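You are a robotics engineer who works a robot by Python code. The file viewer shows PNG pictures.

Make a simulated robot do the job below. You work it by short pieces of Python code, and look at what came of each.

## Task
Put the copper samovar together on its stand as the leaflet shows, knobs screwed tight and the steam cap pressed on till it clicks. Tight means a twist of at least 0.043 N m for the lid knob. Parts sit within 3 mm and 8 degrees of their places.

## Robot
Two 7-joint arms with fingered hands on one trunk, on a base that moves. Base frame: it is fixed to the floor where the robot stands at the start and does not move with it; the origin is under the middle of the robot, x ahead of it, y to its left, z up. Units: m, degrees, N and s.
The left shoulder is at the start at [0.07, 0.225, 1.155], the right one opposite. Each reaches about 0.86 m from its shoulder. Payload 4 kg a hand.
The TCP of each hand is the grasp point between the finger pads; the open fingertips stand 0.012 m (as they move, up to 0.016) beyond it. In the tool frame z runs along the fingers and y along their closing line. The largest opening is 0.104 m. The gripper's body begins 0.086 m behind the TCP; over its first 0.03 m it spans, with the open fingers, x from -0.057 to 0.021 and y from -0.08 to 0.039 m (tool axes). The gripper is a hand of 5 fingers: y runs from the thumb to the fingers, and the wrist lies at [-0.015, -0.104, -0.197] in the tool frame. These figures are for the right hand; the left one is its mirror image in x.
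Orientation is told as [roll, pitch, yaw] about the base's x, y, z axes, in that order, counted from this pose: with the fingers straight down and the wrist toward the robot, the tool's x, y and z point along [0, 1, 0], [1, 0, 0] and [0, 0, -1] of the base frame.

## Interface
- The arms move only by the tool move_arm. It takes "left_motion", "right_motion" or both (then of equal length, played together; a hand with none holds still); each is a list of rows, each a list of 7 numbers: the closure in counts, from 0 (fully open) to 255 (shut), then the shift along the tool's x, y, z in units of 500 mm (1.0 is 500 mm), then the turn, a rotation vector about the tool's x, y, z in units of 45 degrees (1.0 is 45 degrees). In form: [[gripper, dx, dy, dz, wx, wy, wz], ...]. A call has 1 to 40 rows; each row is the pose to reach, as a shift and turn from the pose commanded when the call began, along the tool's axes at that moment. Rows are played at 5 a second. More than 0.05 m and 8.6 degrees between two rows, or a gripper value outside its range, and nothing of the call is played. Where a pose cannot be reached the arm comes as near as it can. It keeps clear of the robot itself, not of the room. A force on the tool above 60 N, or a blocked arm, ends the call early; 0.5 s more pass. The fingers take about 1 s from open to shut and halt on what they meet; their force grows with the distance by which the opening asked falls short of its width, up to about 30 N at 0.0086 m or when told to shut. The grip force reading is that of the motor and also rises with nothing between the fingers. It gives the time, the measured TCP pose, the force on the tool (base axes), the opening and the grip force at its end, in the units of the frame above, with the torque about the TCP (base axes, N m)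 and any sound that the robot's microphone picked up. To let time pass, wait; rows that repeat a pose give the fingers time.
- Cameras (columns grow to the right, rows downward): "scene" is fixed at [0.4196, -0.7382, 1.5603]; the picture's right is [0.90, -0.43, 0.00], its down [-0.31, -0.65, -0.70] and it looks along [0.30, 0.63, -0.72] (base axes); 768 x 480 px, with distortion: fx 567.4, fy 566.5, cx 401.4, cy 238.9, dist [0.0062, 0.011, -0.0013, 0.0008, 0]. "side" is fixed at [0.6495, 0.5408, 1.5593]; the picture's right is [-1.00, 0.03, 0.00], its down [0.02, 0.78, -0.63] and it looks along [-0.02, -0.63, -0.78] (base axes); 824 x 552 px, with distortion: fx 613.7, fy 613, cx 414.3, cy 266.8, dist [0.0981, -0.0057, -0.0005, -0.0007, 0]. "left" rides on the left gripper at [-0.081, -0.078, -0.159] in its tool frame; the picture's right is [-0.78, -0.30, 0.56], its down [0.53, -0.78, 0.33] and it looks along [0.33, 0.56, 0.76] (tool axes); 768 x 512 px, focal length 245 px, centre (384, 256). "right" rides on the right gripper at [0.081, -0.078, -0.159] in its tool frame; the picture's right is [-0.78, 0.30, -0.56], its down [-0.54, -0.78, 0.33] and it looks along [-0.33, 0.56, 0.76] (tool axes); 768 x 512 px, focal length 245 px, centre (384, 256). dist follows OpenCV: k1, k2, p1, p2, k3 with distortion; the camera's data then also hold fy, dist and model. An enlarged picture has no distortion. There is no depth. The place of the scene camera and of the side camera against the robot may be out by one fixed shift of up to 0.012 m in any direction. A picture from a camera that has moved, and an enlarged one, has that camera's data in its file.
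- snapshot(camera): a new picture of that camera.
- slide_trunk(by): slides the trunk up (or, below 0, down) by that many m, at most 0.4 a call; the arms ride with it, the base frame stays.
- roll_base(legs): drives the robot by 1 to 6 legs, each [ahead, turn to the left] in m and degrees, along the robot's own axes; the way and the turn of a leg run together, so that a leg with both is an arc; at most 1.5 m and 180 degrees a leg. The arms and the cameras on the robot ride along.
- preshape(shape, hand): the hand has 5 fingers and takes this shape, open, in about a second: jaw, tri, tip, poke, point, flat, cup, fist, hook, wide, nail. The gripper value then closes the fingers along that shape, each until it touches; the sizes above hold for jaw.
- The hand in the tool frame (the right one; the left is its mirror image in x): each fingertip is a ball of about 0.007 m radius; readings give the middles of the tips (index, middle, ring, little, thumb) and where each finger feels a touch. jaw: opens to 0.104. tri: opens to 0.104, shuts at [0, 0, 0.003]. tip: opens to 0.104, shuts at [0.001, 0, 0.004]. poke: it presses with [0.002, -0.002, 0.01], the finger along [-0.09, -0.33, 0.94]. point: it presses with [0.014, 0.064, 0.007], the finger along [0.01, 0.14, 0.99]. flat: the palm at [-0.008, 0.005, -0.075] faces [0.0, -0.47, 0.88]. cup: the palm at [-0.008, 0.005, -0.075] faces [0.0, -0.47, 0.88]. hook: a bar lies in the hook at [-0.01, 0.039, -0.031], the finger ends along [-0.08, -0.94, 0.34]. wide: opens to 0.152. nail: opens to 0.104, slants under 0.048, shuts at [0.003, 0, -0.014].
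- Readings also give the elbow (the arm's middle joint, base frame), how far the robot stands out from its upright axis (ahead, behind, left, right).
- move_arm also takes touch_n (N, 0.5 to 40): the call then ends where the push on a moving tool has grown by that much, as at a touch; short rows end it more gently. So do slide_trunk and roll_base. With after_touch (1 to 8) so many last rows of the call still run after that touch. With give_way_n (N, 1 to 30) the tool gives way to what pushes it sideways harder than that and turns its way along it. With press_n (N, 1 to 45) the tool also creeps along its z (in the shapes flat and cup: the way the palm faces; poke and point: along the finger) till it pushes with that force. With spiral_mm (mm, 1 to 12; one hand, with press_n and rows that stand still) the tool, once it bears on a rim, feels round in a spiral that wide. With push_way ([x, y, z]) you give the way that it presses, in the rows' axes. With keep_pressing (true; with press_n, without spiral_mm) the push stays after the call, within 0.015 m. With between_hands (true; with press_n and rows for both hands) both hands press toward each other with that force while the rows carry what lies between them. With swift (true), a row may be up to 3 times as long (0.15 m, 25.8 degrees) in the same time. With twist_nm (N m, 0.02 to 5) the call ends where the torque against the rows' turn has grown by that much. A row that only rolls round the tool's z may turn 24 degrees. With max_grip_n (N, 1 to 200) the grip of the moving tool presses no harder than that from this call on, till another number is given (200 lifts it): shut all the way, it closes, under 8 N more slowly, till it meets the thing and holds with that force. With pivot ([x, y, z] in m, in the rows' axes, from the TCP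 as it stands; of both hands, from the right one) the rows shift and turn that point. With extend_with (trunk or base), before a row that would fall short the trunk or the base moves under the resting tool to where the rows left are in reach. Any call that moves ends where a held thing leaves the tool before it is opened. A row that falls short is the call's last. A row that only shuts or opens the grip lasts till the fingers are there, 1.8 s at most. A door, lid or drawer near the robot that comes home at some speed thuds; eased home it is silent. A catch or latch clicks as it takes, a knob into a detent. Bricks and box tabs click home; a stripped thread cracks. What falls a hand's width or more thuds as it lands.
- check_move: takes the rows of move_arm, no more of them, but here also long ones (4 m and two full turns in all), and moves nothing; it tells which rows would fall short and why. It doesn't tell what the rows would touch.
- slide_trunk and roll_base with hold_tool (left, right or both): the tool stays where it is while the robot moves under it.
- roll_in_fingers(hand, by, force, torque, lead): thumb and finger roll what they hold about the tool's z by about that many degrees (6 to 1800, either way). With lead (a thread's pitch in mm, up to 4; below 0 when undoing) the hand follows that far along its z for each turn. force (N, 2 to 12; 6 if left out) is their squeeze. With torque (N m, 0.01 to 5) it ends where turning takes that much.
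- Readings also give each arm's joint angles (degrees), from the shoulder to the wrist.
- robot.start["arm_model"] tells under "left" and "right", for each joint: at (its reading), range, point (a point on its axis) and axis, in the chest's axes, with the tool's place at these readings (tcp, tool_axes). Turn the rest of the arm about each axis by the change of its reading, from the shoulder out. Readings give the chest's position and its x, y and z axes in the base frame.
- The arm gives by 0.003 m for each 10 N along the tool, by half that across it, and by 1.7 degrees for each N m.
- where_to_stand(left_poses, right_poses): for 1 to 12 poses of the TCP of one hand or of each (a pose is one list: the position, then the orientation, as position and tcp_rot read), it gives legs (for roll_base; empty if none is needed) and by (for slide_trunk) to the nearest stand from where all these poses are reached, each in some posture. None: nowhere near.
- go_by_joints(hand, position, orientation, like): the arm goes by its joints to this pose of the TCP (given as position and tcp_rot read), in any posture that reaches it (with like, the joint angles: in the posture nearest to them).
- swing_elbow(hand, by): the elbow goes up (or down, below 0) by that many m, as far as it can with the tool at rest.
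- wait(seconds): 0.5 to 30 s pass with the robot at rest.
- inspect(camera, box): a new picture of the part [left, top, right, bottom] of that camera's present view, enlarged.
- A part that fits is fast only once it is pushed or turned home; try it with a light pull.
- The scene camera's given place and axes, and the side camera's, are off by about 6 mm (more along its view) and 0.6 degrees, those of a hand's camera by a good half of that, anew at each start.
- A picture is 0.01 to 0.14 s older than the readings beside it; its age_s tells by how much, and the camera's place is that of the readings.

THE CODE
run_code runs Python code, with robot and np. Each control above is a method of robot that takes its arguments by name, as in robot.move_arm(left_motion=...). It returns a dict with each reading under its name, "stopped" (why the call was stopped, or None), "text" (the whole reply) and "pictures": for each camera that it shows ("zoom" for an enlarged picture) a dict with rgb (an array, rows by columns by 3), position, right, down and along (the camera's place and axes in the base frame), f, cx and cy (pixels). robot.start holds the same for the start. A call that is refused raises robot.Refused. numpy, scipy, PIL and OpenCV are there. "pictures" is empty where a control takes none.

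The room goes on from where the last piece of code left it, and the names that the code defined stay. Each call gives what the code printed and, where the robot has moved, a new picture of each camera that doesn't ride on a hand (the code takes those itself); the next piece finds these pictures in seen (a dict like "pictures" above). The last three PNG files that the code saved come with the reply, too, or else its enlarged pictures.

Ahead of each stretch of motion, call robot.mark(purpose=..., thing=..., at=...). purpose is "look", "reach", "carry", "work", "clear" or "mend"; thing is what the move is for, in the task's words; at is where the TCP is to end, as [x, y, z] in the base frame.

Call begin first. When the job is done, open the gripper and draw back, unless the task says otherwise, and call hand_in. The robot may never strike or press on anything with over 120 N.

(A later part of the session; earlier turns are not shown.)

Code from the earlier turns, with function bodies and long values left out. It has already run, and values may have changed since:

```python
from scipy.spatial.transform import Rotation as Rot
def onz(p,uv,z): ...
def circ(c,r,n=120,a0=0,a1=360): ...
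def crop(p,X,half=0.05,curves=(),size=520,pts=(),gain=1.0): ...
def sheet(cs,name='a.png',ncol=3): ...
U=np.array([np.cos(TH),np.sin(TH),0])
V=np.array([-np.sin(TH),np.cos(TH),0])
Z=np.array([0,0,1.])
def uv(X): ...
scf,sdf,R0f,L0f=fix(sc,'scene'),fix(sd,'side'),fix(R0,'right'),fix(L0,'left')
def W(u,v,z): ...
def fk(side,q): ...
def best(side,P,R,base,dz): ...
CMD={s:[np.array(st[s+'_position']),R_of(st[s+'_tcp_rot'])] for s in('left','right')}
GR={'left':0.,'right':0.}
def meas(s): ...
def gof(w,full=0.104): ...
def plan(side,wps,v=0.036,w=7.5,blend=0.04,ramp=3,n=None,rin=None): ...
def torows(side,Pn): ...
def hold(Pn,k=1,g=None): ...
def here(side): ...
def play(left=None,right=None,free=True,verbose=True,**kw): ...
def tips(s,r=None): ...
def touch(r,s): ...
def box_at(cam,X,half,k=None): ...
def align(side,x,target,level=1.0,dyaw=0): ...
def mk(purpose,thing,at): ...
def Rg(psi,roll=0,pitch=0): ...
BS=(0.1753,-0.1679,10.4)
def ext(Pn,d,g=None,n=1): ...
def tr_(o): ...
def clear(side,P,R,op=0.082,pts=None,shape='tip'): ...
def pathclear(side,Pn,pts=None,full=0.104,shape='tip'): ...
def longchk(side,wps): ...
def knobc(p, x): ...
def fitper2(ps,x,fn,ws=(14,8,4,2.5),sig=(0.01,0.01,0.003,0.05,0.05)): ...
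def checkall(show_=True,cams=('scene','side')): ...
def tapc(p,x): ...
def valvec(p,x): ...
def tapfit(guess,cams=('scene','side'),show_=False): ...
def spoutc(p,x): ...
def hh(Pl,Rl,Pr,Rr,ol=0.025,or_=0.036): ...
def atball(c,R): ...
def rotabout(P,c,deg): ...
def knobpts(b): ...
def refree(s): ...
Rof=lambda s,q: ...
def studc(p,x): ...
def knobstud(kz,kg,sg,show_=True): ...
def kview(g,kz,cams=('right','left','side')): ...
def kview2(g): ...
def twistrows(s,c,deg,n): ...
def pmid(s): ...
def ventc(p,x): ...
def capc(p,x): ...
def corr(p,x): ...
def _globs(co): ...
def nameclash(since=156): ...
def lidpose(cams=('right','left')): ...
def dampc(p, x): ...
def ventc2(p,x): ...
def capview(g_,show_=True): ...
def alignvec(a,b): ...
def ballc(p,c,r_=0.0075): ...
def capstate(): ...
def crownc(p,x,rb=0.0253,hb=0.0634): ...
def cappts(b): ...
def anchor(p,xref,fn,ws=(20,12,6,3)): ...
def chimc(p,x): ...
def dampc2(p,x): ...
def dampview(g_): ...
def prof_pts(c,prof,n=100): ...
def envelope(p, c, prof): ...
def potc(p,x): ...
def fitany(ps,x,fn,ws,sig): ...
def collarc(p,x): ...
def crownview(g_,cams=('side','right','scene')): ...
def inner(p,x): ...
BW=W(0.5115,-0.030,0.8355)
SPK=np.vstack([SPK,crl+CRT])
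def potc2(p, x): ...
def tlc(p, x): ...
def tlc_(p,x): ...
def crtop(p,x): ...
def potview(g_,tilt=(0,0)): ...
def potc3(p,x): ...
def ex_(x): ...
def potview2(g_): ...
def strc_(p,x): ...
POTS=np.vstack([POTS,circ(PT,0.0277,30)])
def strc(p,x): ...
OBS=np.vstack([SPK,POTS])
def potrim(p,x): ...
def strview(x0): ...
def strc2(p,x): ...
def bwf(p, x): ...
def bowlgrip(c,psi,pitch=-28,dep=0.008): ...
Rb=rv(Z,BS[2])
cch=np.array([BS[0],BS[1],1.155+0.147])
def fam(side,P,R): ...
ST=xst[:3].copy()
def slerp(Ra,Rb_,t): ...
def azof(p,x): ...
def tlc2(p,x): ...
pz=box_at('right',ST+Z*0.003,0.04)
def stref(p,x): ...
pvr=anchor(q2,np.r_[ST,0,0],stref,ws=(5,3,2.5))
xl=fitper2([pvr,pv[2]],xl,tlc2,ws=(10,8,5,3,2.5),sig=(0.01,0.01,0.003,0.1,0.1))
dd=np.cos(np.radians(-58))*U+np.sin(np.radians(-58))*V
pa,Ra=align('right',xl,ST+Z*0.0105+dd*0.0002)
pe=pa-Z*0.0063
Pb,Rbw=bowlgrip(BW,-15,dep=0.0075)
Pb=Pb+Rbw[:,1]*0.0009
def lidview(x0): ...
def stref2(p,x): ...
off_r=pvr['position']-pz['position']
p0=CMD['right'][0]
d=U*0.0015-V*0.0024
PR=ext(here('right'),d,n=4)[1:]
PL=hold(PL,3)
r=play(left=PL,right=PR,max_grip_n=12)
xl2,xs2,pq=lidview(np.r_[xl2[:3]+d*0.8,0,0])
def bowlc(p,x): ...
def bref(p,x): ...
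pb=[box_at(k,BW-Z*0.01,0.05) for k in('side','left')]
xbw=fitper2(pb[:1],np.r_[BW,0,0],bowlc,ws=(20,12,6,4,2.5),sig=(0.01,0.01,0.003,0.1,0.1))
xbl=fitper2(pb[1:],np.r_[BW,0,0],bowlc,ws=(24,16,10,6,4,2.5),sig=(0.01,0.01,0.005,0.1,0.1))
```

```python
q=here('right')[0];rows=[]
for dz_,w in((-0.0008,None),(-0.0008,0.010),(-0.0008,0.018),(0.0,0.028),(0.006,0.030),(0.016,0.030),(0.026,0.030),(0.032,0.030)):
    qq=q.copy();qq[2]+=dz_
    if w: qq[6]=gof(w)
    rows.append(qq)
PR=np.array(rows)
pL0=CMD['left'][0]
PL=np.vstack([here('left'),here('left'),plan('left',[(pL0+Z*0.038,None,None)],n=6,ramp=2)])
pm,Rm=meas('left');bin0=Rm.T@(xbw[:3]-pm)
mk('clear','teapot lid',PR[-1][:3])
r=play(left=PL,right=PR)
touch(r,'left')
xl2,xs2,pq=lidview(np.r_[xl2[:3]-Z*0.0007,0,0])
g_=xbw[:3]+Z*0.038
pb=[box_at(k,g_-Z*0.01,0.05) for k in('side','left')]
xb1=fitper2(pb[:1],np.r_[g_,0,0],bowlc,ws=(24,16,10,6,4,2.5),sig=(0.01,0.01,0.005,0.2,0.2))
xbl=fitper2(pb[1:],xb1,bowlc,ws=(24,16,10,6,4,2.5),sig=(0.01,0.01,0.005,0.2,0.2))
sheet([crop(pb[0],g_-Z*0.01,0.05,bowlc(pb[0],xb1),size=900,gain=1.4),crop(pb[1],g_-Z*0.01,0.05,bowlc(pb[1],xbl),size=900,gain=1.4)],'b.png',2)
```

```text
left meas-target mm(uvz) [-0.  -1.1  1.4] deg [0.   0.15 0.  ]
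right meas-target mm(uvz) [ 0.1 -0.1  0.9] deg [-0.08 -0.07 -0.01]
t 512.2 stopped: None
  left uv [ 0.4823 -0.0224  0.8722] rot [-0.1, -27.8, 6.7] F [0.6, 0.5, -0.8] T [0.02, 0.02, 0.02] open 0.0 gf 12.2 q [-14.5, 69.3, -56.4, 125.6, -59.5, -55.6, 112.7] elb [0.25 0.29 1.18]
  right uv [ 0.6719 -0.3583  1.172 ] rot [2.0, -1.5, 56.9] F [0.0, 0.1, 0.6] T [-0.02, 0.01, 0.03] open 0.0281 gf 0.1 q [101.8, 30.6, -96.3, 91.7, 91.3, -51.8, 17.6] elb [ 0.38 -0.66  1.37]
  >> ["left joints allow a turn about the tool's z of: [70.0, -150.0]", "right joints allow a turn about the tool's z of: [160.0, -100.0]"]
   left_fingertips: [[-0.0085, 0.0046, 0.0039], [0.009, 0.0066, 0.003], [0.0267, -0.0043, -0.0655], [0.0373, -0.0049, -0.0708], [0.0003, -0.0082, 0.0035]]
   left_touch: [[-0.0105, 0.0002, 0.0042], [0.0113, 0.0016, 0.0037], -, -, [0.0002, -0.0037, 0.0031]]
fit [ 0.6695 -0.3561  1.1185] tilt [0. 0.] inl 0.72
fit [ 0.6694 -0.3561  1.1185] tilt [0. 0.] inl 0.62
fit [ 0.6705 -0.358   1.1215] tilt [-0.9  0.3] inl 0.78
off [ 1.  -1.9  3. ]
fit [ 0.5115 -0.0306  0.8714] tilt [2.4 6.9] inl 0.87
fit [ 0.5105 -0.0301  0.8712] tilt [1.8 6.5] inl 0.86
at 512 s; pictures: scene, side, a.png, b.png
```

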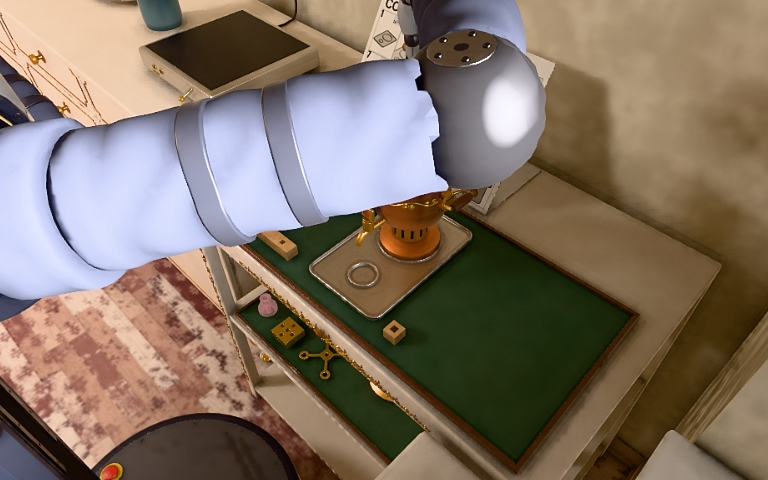

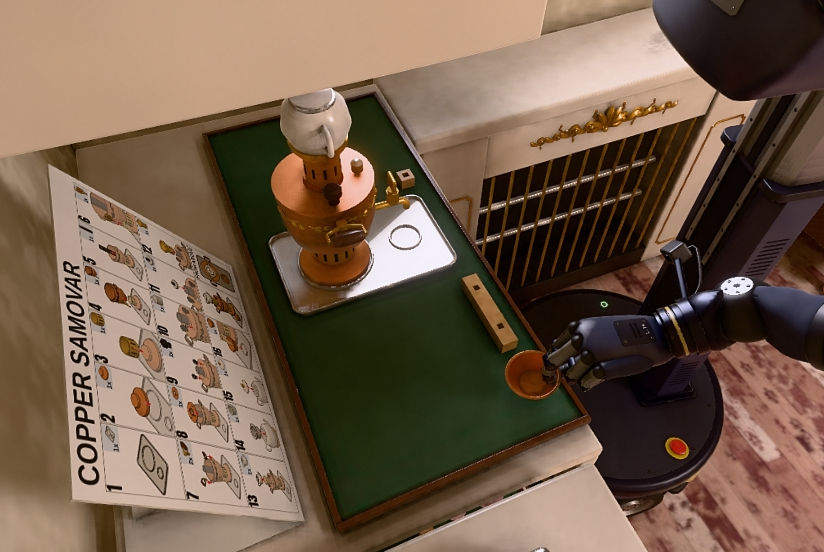

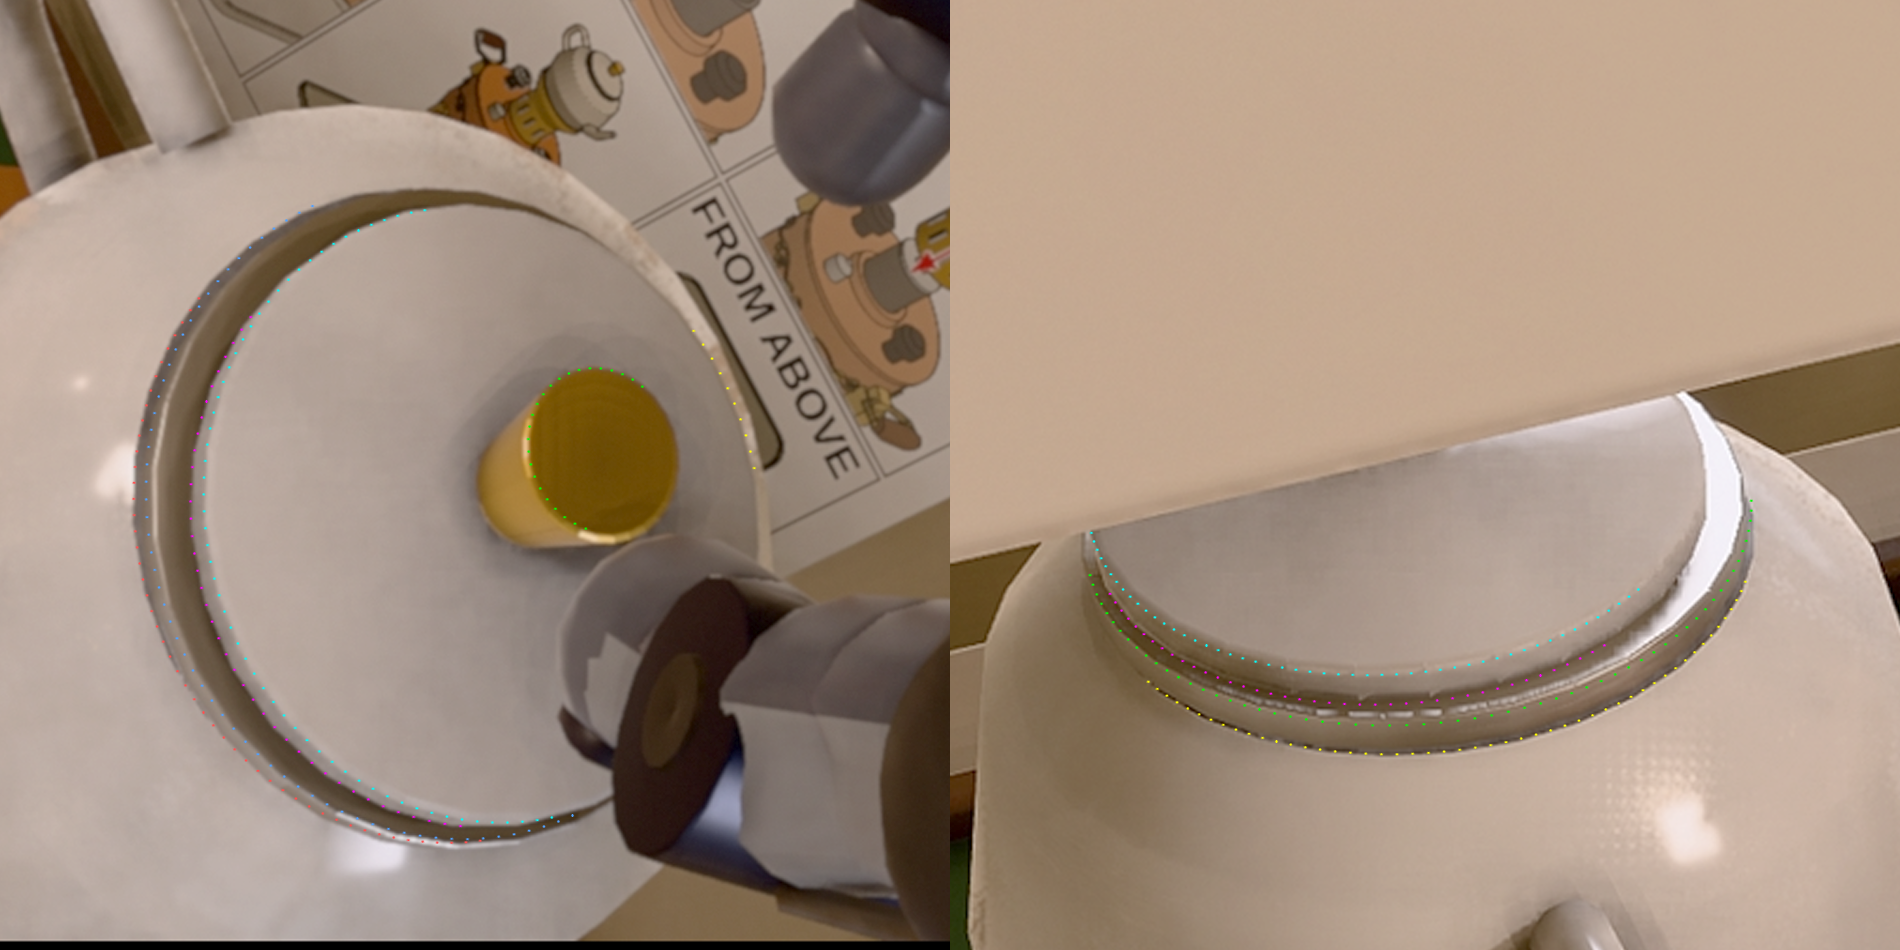

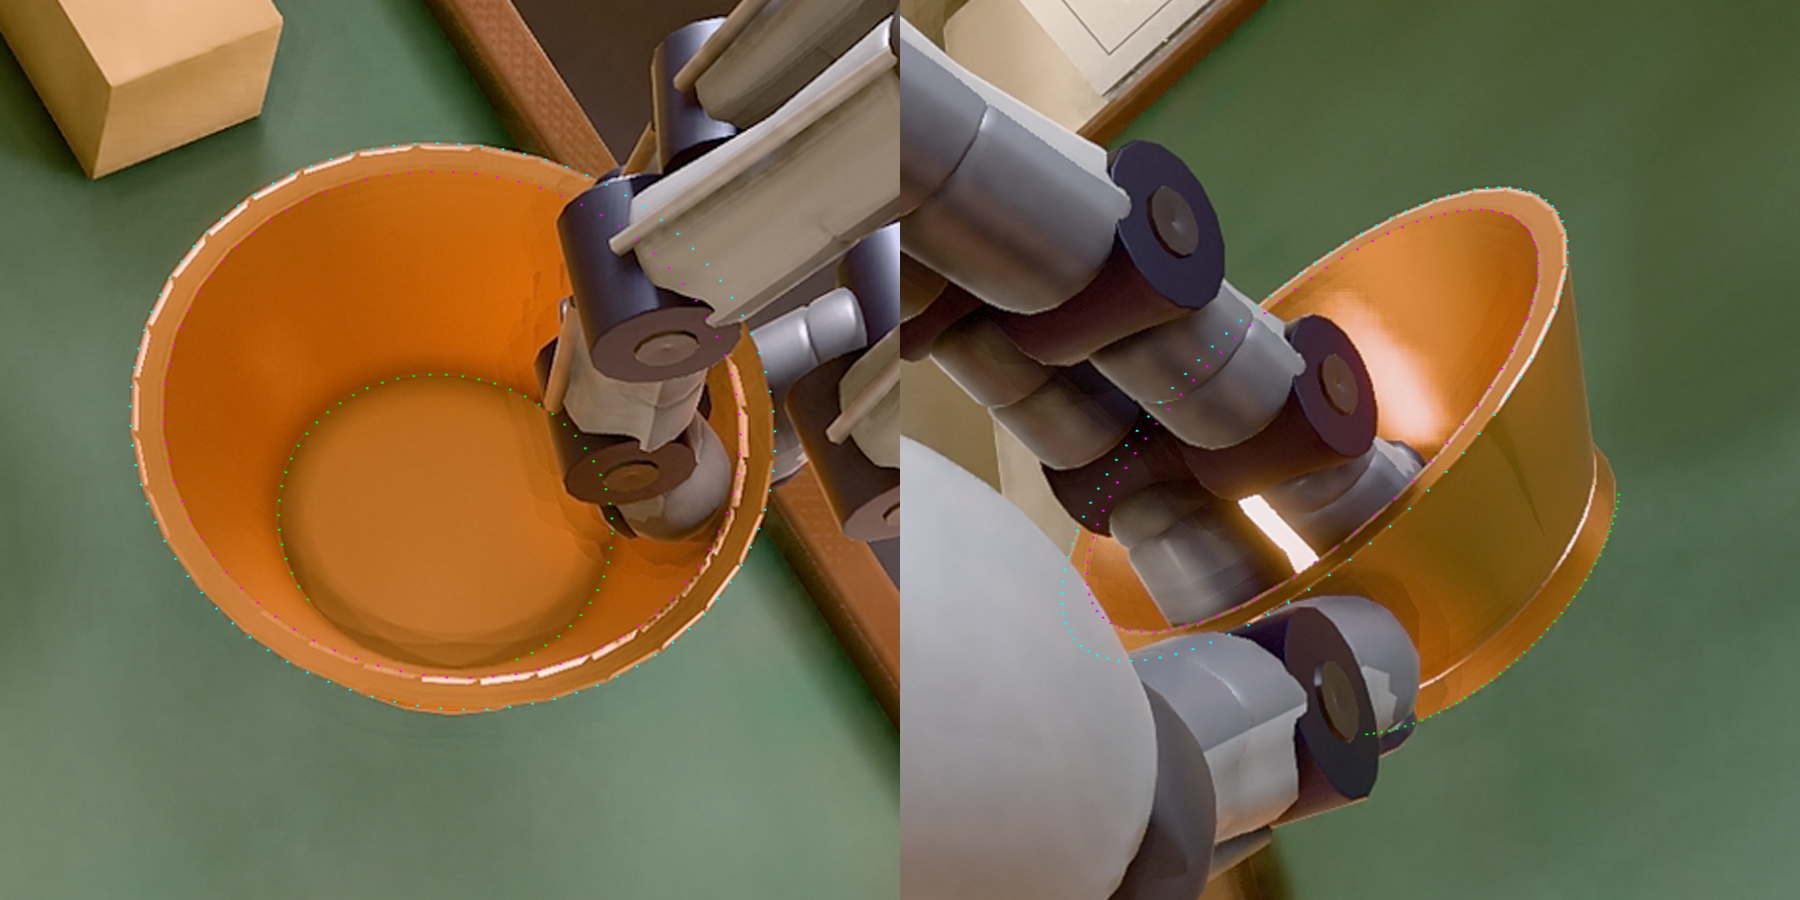

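```python
xb1=np.r_[xb1[:3],(xb1[3:]+xbl[3:])/2]
RING=W(0.5504,-0.3589,0.8167)
HB=RING+Z*(0.0271+0.008)
ph,Rh=align('left',xb1,HB)
print(uv(ph),np.degrees(Rot.from_matrix(Rg(-15).T@Rh).as_rotvec()))
pL0,RL0=CMD['left'];pm,Rm=meas('left');bin1=RL0.T@(xb1[:3]-pL0);bR=RL0.T@Rot.from_rotvec([xb1[3],xb1[4],0]).as_matrix()
wl=[(pL0+Z*0.008-V*0.04+U*0.004,slerp(RL0,Rh,0.3),None),(ph+V*0.085-U*0.014+Z*0.026,Rh,None),(ph+V*0.025-U*0.004+Z*0.006,Rh,None),(ph,Rh,None)]
PL=plan('left',wl,v=0.024,w=4,blend=0.04,ramp=4)
pR0,RR0=CMD['right']
cam=np.array(scf['position'])
def occl(side,P,R):
    m,q,e=best(side,P,R,BS,0.147);J=fk(side,q)[2];J=np.array([cch+Rb@j for j in J]);out=[]
    S=np.vstack([np.linspace(J[1],J[3],12),np.linspace(J[3],J[5],12),np.linspace(J[5],P,6)])
    for T in(RING,RING-U*0.035,ST,W(0.67,-0.358,0.99)):
        d=(T-cam)/np.linalg.norm(T-cam);w=S-cam;out.append(round(float(np.linalg.norm(w-np.outer(w@d,d),axis=1).min()),3))
    return round(m),uv(e).round(2),out
for P in(W(0.5911,-0.5751,0.834),W(0.56,-0.60,0.95),W(0.50,-0.62,0.92),W(0.60,-0.66,0.92),W(0.52,-0.70,0.92),W(0.45,-0.70,0.90)):
    print(uv(P).round(2),[occl('right',P,Rg(ps_)) for ps_ in(35,10)])
OB2=np.vstack([SPK,POTS,OBS[np.linalg.norm((OBS-BW)[:,:2],axis=1)>0.05]])
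for a in PL:
    Ra=Rof('left',a);c=a[:3]+Ra@bin1;B=np.vstack([circ([0,0,0],0.035,40),circ([0,0,-0.0271],0.023,30)])@(Ra@bR).T+c
    print(uv(c).round(3),'hand',clear('left',a[:3],Ra,0.004,OB2,'tri'),'bowl',round(np.linalg.norm(B[:,None]-OB2[None],axis=2).min()*1000),'low',B[:,2].min().round(3),np.round(best('left',a[:3],Ra,BS,0.147)[1]).astype(int))
```

```text
[ 0.5215 -0.3501  0.848 ] [-34.9308  -0.3973  -0.0437]
[ 0.59 -0.58  0.83] [(63, array([ 0.24, -0.73,  1.16]), [0.105, 0.094, 0.223, 0.187]), (54, array([ 0.24, -0.73,  1.17]), [0.102, 0.09, 0.218, 0.167])]
[ 0.56 -0.6   0.95] [(45, array([ 0.19, -0.76,  1.21]), [0.11, 0.109, 0.194, 0.144]), (36, array([ 0.19, -0.77,  1.21]), [0.087, 0.093, 0.167, 0.109])]
[ 0.5  -0.62  0.92] [(39, array([ 0.14, -0.77,  1.21]), [0.123, 0.124, 0.23, 0.174]), (31, array([ 0.12, -0.58,  0.99]), [0.086, 0.085, 0.212, 0.151])]
[ 0.6  -0.66  0.92] [(65, array([ 0.22, -0.75,  1.19]), [0.108, 0.097, 0.217, 0.184]), (54, array([ 0.22, -0.76,  1.23]), [0.093, 0.082, 0.195, 0.162])]
[ 0.52 -0.7   0.92] [(55, array([ 0.15, -0.77,  1.21]), [0.146, 0.135, 0.238, 0.21]), (45, array([ 0.14, -0.78,  1.24]), [0.14, 0.133, 0.23, 0.199])]
[ 0.45 -0.7   0.9 ] [(46, array([ 0.11, -0.78,  1.26]), [0.156, 0.146, 0.234, 0.211]), (37, array([ 0.05, -0.67,  1.07]), [0.16, 0.159, 0.281, 0.228])]
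[ 0.512 -0.035  0.872] hand (256.6, 5, [0.645, -0.243, 0.977]) bowl 238 low 0.843 [ -4  71 -68 127 -58 -60 114]
[ 0.513 -0.045  0.874] hand (248.8, 5, [0.645, -0.243, 0.977]) bowl 229 low 0.845 [ -3  70 -69 127 -58 -60 112]
[ 0.514 -0.059  0.877] hand (237.3, 5, [0.645, -0.243, 0.977]) bowl 217 low 0.848 [ -2  67 -70 127 -57 -61 110]
[ 0.516 -0.078  0.879] hand (222.5, 5, [0.645, -0.243, 0.977]) bowl 202 low 0.85 [  0  64 -71 127 -57 -63 107]
[ 0.519 -0.101  0.88 ] hand (205.1, 5, [0.645, -0.243, 0.977]) bowl 184 low 0.851 [ -5  58 -64 127 -56 -61 101]
[ 0.521 -0.125  0.88 ] hand (189.2, 5, [0.645, -0.243, 0.977]) bowl 168 low 0.851 [ -2  54 -67 126 -55 -63  98]
[ 0.524 -0.149  0.879] hand (175.0, 5, [0.645, -0.243, 0.977]) bowl 153 low 0.851 [-36  16 -19 125 -47 -26  53]
[ 0.526 -0.173  0.879] hand (162.9, 5, [0.645, -0.243, 0.977]) bowl 140 low 0.851 [-34  13 -21 123 -50 -27  53]
[ 0.528 -0.196  0.879] hand (152.8, 5, [0.645, -0.251, 0.968]) bowl 126 low 0.851 [-32  10 -24 121 -53 -28  53]
[ 0.531 -0.22   0.879] hand (132.7, 5, [0.57, -0.345, 0.94]) bowl 105 low 0.851 [-30   7 -26 119 -57 -29  54]
[ 0.533 -0.244  0.878] hand (110.1, 1, [0.549, -0.358, 0.885]) bowl 81 low 0.851 [-24  11 -35 116 -62 -37  62]
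[ 0.536 -0.268  0.876] hand (87.1, 1, [0.549, -0.358, 0.885]) bowl 57 low 0.849 [ 25  31 -93 113 -48 -83  96]
[ 0.539 -0.291  0.872] hand (64.9, 1, [0.549, -0.358, 0.885]) bowl 36 low 0.844 [ -8  16 -53 109 -63 -53  74]
[ 0.543 -0.313  0.865] hand (44.3, 2, [0.549, -0.358, 0.885]) bowl 23 low 0.838 [  0  17 -62 105 -61 -61  80]
[ 0.546 -0.332  0.859] hand (30.0, 3, [0.549, -0.358, 0.885]) bowl 27 low 0.832 [ 16  18 -79 101 -53 -74  89]
[ 0.548 -0.345  0.855] hand (21.7, 3, [0.549, -0.358, 0.885]) bowl 37 low 0.828 [ 17  16 -80  98 -53 -74  90]
[ 0.55  -0.354  0.853] hand (18.9, 3, [0.549, -0.358, 0.885]) bowl 45 low 0.826 [ 18  15 -80  97 -53 -74  90]
[ 0.55  -0.359  0.852] hand (18.3, 4, [0.549, -0.358, 0.885]) bowl 47 low 0.825 [ 18  14 -81  96 -53 -74  90]
at 512 s; pictures: none, as the robot has not moved
```

```python
wl=[(pL0+Z*0.007-V*0.04+U*0.004,slerp(RL0,Rh,0.3),None),(ph+V*0.11-U*0.014+Z*0.024,Rh,None),(ph+V*0.035-U*0.004+Z*0.005,Rh,None),(ph,Rh,None)]
PL=plan('left',wl,v=0.024,w=4,blend=0.04,ramp=4)
pRe=W(0.555,-0.66,0.96)
PR=plan('right',[(pR0+Z*0.008-V*0.10-U*0.03,None,gof(0.05)),(pRe,Rg(35),0)],blend=0.06,n=len(PL),ramp=4)
LIDP=np.vstack([circ(ST+Z*0.003,0.026,30),circ(ST+Z*0.0225,0.0066,10)])
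print(len(PL),pathclear('right',PR,np.vstack([SPK,POTS,LIDP])))
c_=robot.check_move(left_motion=torows('left',PL),right_motion=torows('right',PR));print(c_['text'].split('\n')[0])
assert 'every row' in c_['text']
mk('carry','drip bowl',ph)
r=play(left=PL,right=PR)
touch(r,'left')
def bowlview(x0):
    g_=x0[:3]
    pb=[box_at(k,g_-Z*0.015,0.06) for k in('scene','side','left')]
    x=fitper2(pb[:2],x0,bowlc,ws=(20,14,8,5,3,2.5),sig=(0.01,0.01,0.01,0.2,0.2))
    Rx=Rot.from_rotvec([x[3],x[4],0]).as_matrix();b=x[:3]+Rx@np.array([0,0,-0.0271]);print('foot off',(uv(b-RING)*1000).round(1))
    sheet([crop(p,g_-Z*0.015,0.055,bowlc(p,x)+[circ(RING,0.0266,60)],size=630,gain=1.4) for p in pb],'a.png',3);return x,pb
xb2,pb=bowlview(np.r_[HB,0,0])
```

```text
18 [24.2, 24.0, 28.3, 41.0, 52.1, 47.7, 49.4, 58.7, 72.7, 87.4, 97.2, 96.6, 102.4, 114.3, 126.4, 135.6, 141.8, 145.0]
every row is in reach
left meas-target mm(uvz) [ 0.6  0.6 -0.9] deg [-0.17  0.08  0.28]
right meas-target mm(uvz) [-1.3  0.3 -2.6] deg [ 0.56 -0.1  -0.2 ]
t 516.3 stopped: None
  left uv [ 0.5221 -0.3495  0.8471] rot [-0.7, -34.9, 7.3] F [0.0, 0.6, -0.5] T [-0.03, 0.0, -0.01] open 0.0 gf 12.2 q [5.9, 10.0, -66.0, 94.6, -61.2, -63.0, 83.5] elb [0.26 0.02 0.98]
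  right uv [ 0.5537 -0.6597  0.9574] rot [0.4, -0.4, 56.5] F [0.0, -0.7, -0.1] T [0.02, 0.01, -0.01] open 0.0999 gf 0.2 q [76.0, 69.2, -98.7, 91.7, 107.8, -35.6, -37.4] elb [ 0.19 -0.78  1.27]
  >> ["left joints allow a turn about the tool's z of: [140.0, -40.0]", "right joints allow a turn about the tool's z of: [10.0, -140.0]"]
   left_fingertips: [[-0.0085, 0.0047, 0.0037], [0.0083, 0.0051, 0.0041], [0.0267, -0.0043, -0.0655], [0.0373, -0.0049, -0.0708], [0.0003, -0.0082, 0.0035]]
   left_touch: [[-0.0102, 0.0016, 0.0039], [0.011, 0.002, 0.0041], -, -, [-0.0006, -0.0034, 0.0038]]
fit [ 0.5511 -0.358   0.8513] tilt [0.3 1.4] inl 0.56
foot off [0.  1.  7.5]
at 516 s; pictures: scene, side, a.png
```

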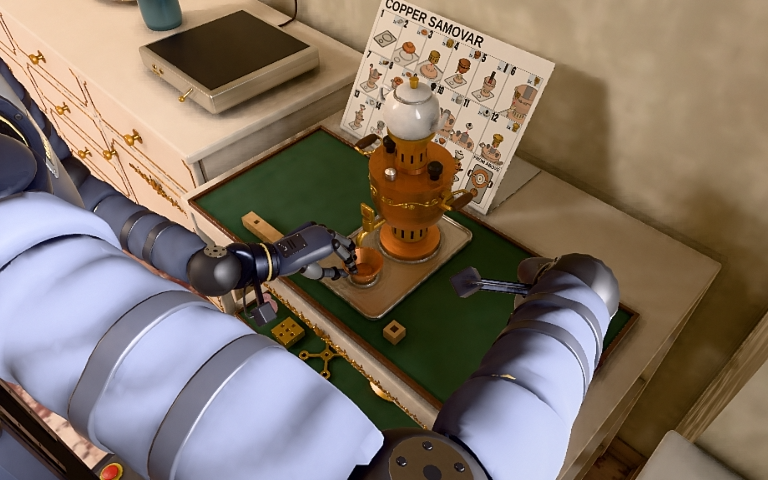

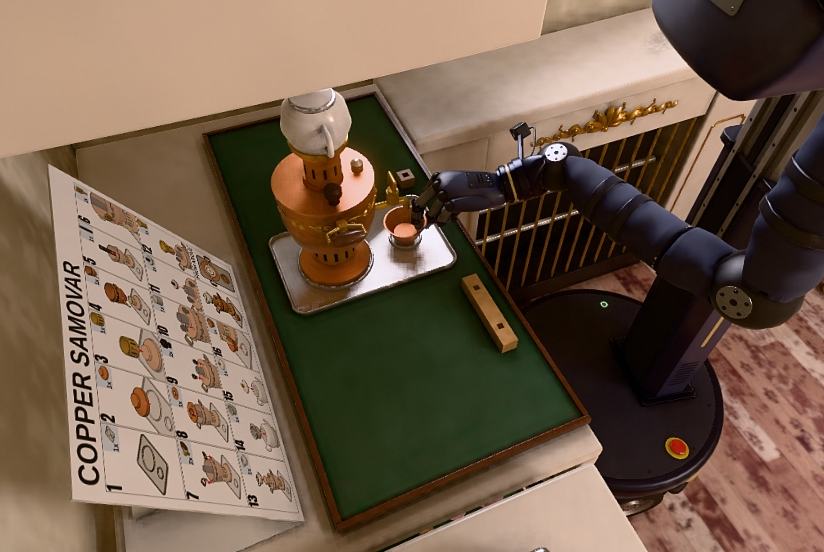

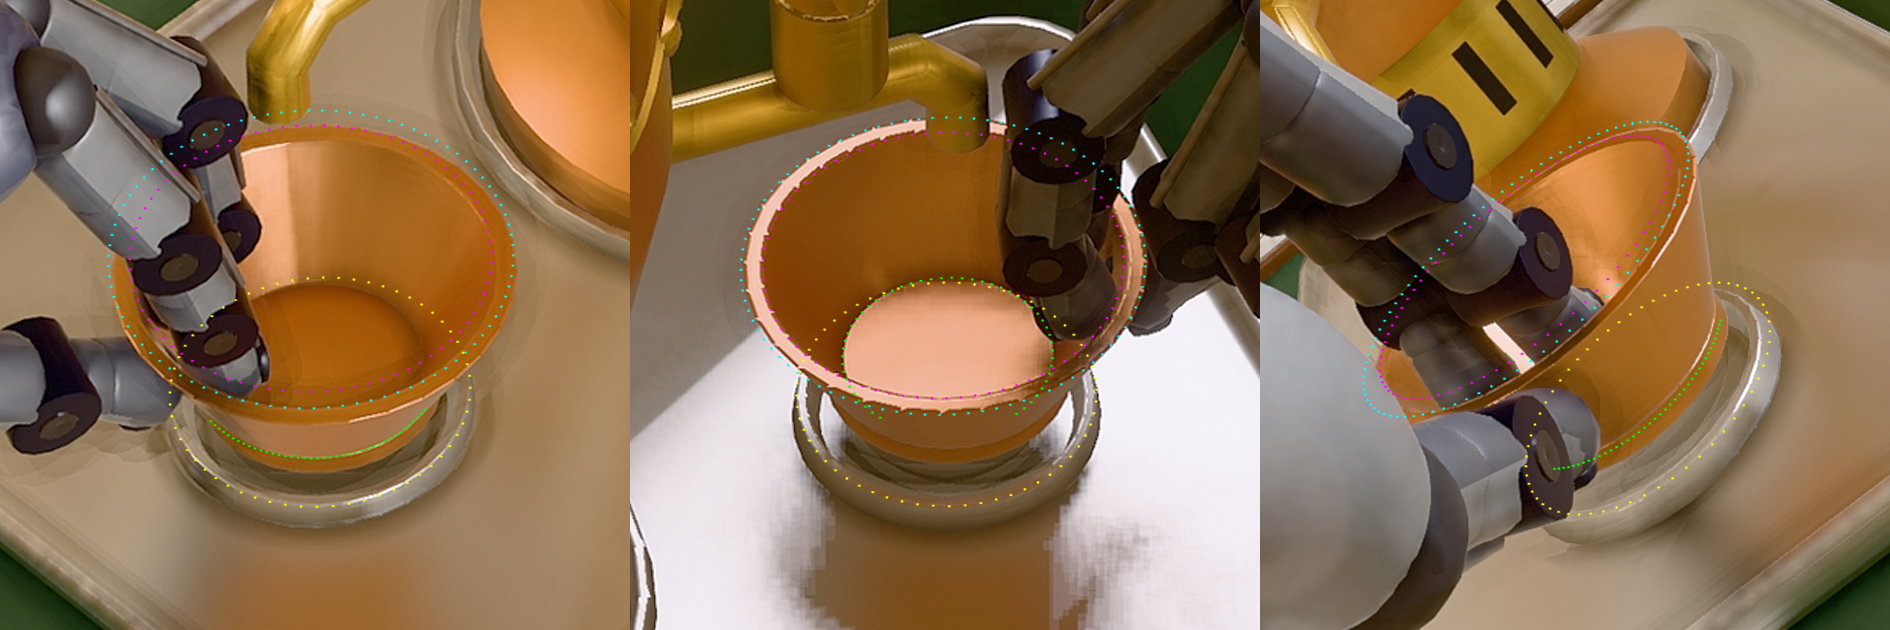

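```python
def bowlview(x0,ws=(8,5,3,2.5),pb=None):
    g_=x0[:3]
    pb=pb or [box_at(k,g_-Z*0.015,0.06) for k in('scene','side','left')]
    x=fitper2(pb[:2],x0,bowlc,ws=ws,sig=(0.01,0.01,0.01,0.2,0.2))
    Rx=Rot.from_rotvec([x[3],x[4],0]).as_matrix();b=x[:3]+Rx@np.array([0,0,-0.0271]);print('foot off',(uv(b-RING)*1000).round(1))
    sheet([crop(p,g_-Z*0.015,0.05,bowlc(p,x)+[circ(RING,0.0266,60),circ(RING,0.0245,60)],size=630,gain=1.4) for p in pb],'a.png',3);return x,pb
xb2,pb=bowlview(np.r_[xb2[:3]-Z*0.002-V*0.002,xb2[3:]],pb=pb)
```

```text
fit [ 0.5501 -0.3597  0.8494] tilt [0.4 0.9] inl 0.68
foot off [-0.8 -0.6  5.6]
at 516 s; pictures: a.png
```

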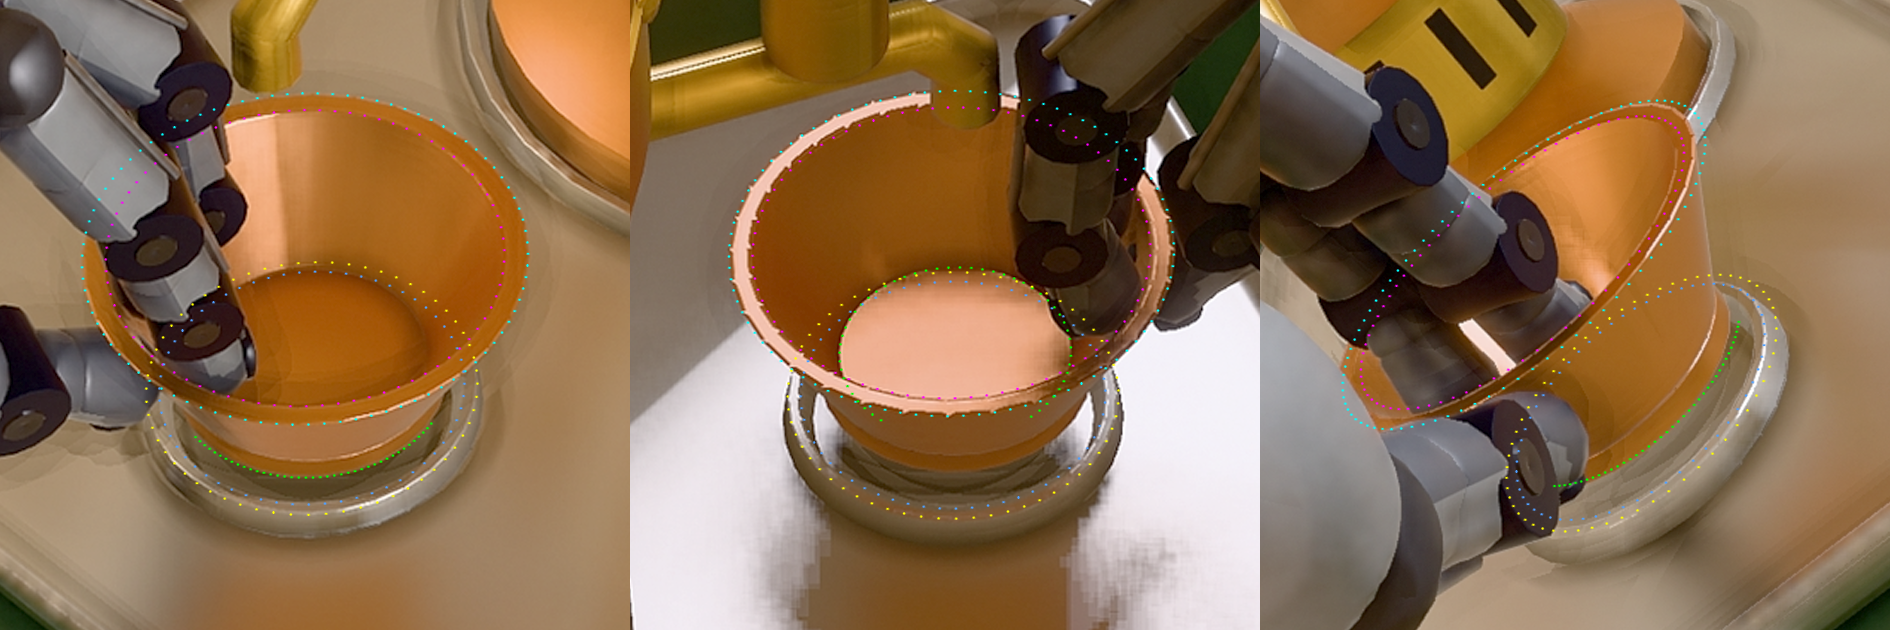

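```python
for px in((322,279),(342,297),(362,313)): print('tray edge',uv(onz(scf,px,0.817)).round(3))
pa,Ra=align('left',xb2,RING+Z*(0.0271+0.002))
pe=pa-Z*0.0075
PL=plan('left',[(pa,Ra,None),(pe,Ra,None)],v=0.003,w=2,blend=0.001,ramp=1)
mk('carry','drip bowl',pe)
r=play(left=PL,touch_n=2.5)
xb3,pb=bowlview(np.r_[RING+Z*(0.0271-0.0047),0,0])
print([(uv(t)*1000).round(1) for t in tips('left')])
```

```text
tray edge [ 0.492 -0.32   0.817]
tray edge [ 0.488 -0.373  0.817]
tray edge [ 0.488 -0.421  0.817]
left meas-target mm(uvz) [ 0.2 -0.3  0.8] deg [-0.03  0.11  0.32]
t 517.8 stopped: None
  left uv [ 0.5223 -0.3495  0.8369] rot [-0.8, -35.8, 7.5] F [1.1, 0.5, -0.2] T [-0.02, -0.01, -0.01] open 0.0 gf 12.0 q [5.7, 10.0, -66.4, 92.1, -63.9, -62.0, 87.0] elb [0.26 0.02 0.98]
  >> ["left joints allow a turn about the tool's z of: [140.0, -40.0]"]
fit [ 0.5504 -0.3581  0.8395] tilt [-0.6 -0.2] inl 0.73
foot off [ 0.1  0.5 -4.3]
[array([ 525.9, -359.2,  836.7]), array([ 530.7, -343.1,  836.5]), array([ 488.8, -312.5,  887.2]), array([ 488. , -301.3,  891. ]), array([ 517.9, -348.1,  829.3])]
at 518 s; pictures: scene, side, a.png
```

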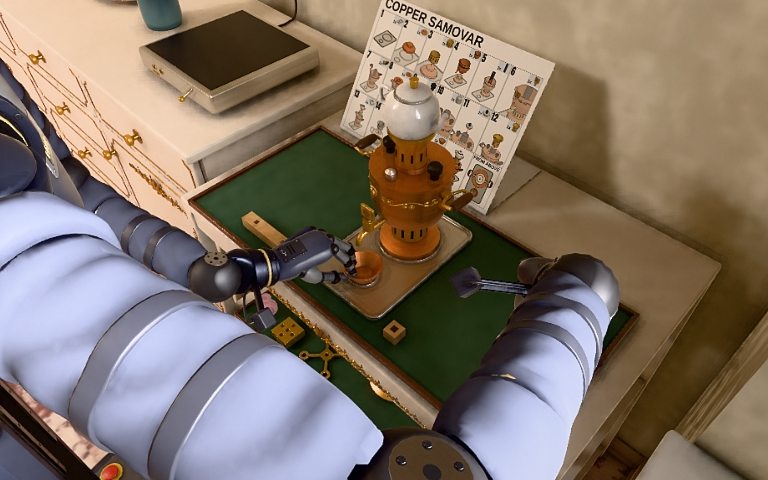

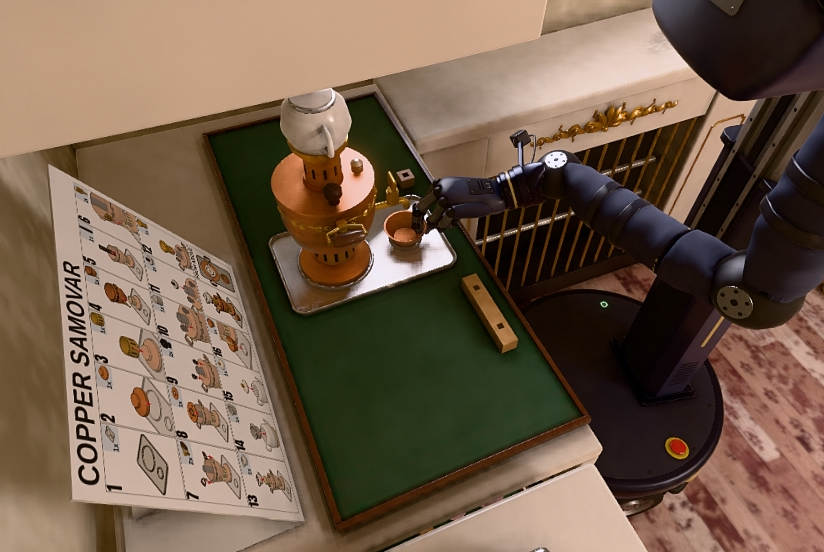

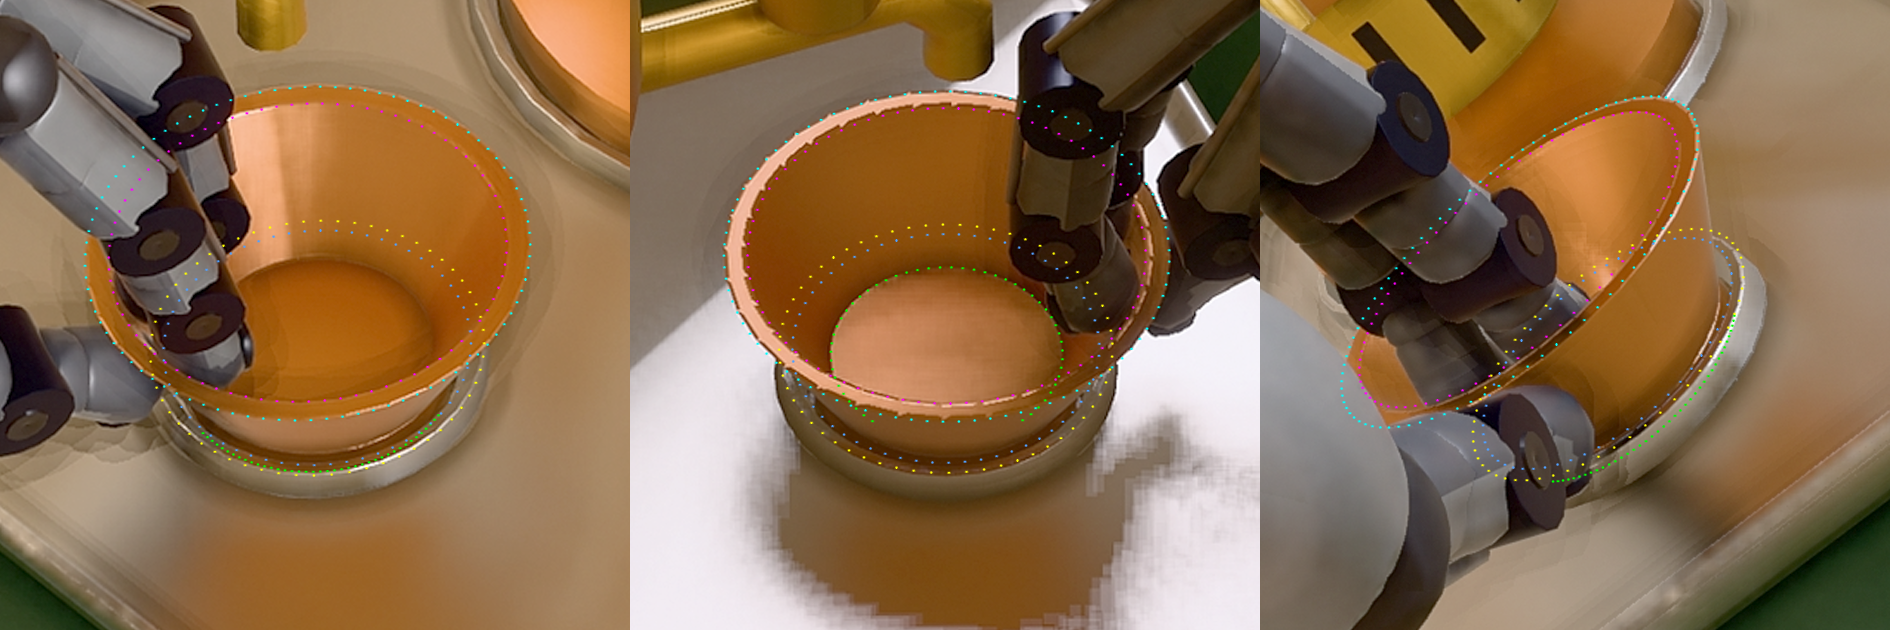

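```python
p0,R0=CMD['left'];inw=Rg(-15)[:,1];outd=-inw*np.sin(np.radians(30))+Z*np.cos(np.radians(30))
q=here('left')[0];rows=[]
for dz_,w in((-0.0005,0.006),(-0.0005,0.013),(0.0,0.016)):
    qq=q.copy();qq[2]+=dz_;qq[6]=gof(w);rows.append(qq)
g0=GR['left'];GR['left']=gof(0.016)
pLe=W(0.50,-0.19,0.95)
P2=plan('left',[(p0+outd*0.034,None,gof(0.018)),(p0+outd*0.06+V*0.03,None,gof(0.03)),(pLe,Rg(-15,0,-20),0)],v=0.03,blend=[0.01,0.025],ramp=3)
GR['left']=g0
PL=np.vstack([rows,P2])
BWN=np.vstack([circ(xb3[:3]-Z*h,r_,60) for h,r_ in((0,0.0349),(0,0.0312),(0.006,0.0317),(0.006,0.028),(0.012,0.0285),(0.012,0.0248))])
print(len(PL),pathclear('left',PL,OB2,shape='tri'))
print([clear('left',a[:3],Rof('left',a),0.104*(1-a[6]/255),BWN,'tri')[0] for a in PL])
c_=robot.check_move(left_motion=torows('left',PL));print(c_['text'].split('\n')[0])
```

```text
14 [15.1, 15.1, 15.0, 16.5, 19.8, 25.0, 36.7, 50.7, 66.8, 78.9, 93.3, 91.7, 89.4, 88.5]
[0.4, 3.5, 4.8, 5.1, 8.5, 24.6, 47.2, 65.9, 84.9, 105.6, 127.2, 143.9, 155.2, 160.8]
every row is in reach
at 518 s; pictures: scene, side
```

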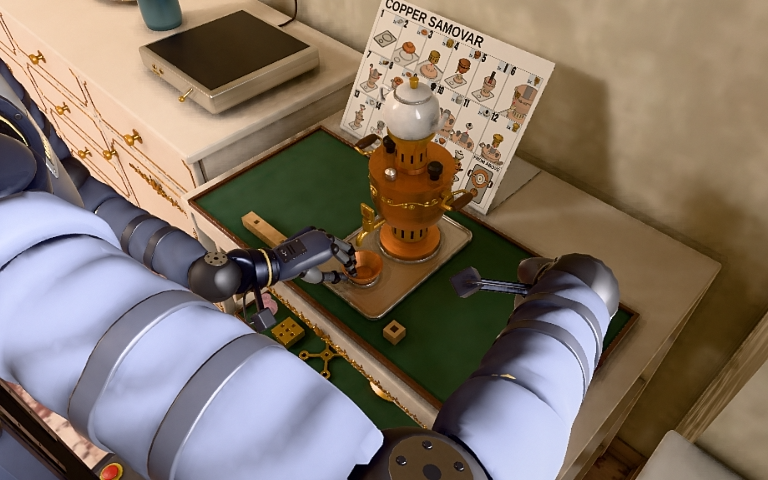

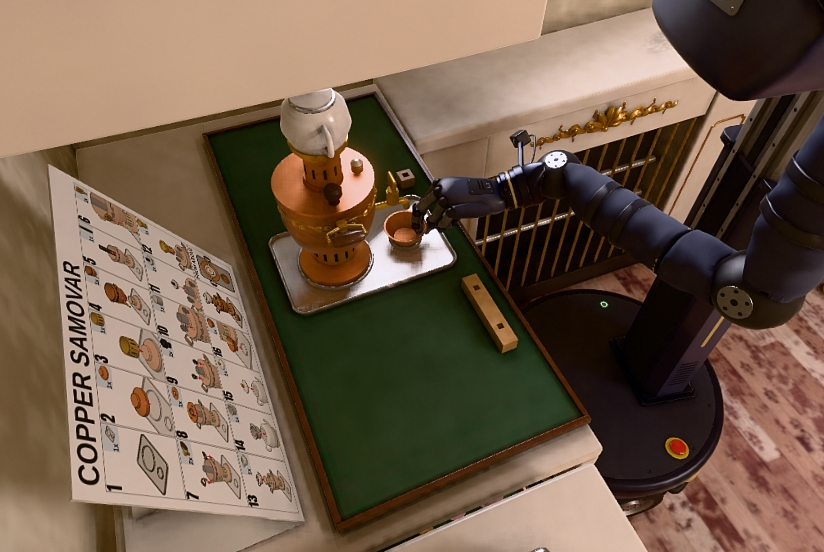

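```python
GR['left']=gof(0.016)
pLe=W(0.485,-0.16,0.93)
P2=plan('left',[(p0+outd*0.034,None,gof(0.018)),(p0+outd*0.06+V*0.03,None,gof(0.03)),(pLe,Rg(-15,0,-22),0)],v=0.03,blend=[0.01,0.025],ramp=3)
GR['left']=g0
PL=np.vstack([rows,P2])
print(pathclear('left',PL,OB2,shape='tri'))
c_=robot.check_move(left_motion=torows('left',PL));print(c_['text'].split('\n')[0])
assert 'every row' in c_['text']
mk('clear','drip bowl',pLe)
r=play(left=PL)
xb4,pb=bowlview(xb3)
```

```text
[15.1, 15.1, 15.0, 16.7, 20.3, 26.0, 40.4, 59.5, 81.1, 99.6, 114.4, 114.7, 116.3, 117.6]
every row is in reach
left meas-target mm(uvz) [ 0.7 -0.5  0.1] deg [ 0.03  0.1  -0.3 ]
t 521.9 stopped: None
  left uv [ 0.4857 -0.1605  0.9301] rot [0.0, -21.9, 6.4] F [-0.1, -0.3, -0.7] T [0.01, 0.01, -0.01] open 0.0971 gf 0.0 q [-2.7, 44.7, -56.1, 137.2, -33.3, -71.0, 70.2] elb [0.26 0.2  1.06]
  >> ["left joints allow a turn about the tool's z of: [320.0, -100.0]"]
fit [ 0.5507 -0.3583  0.8393] tilt [-0.1  0.4] inl 0.79
foot off [ 0.1  0.6 -4.5]
at 524 s; pictures: scene, side, a.png
```

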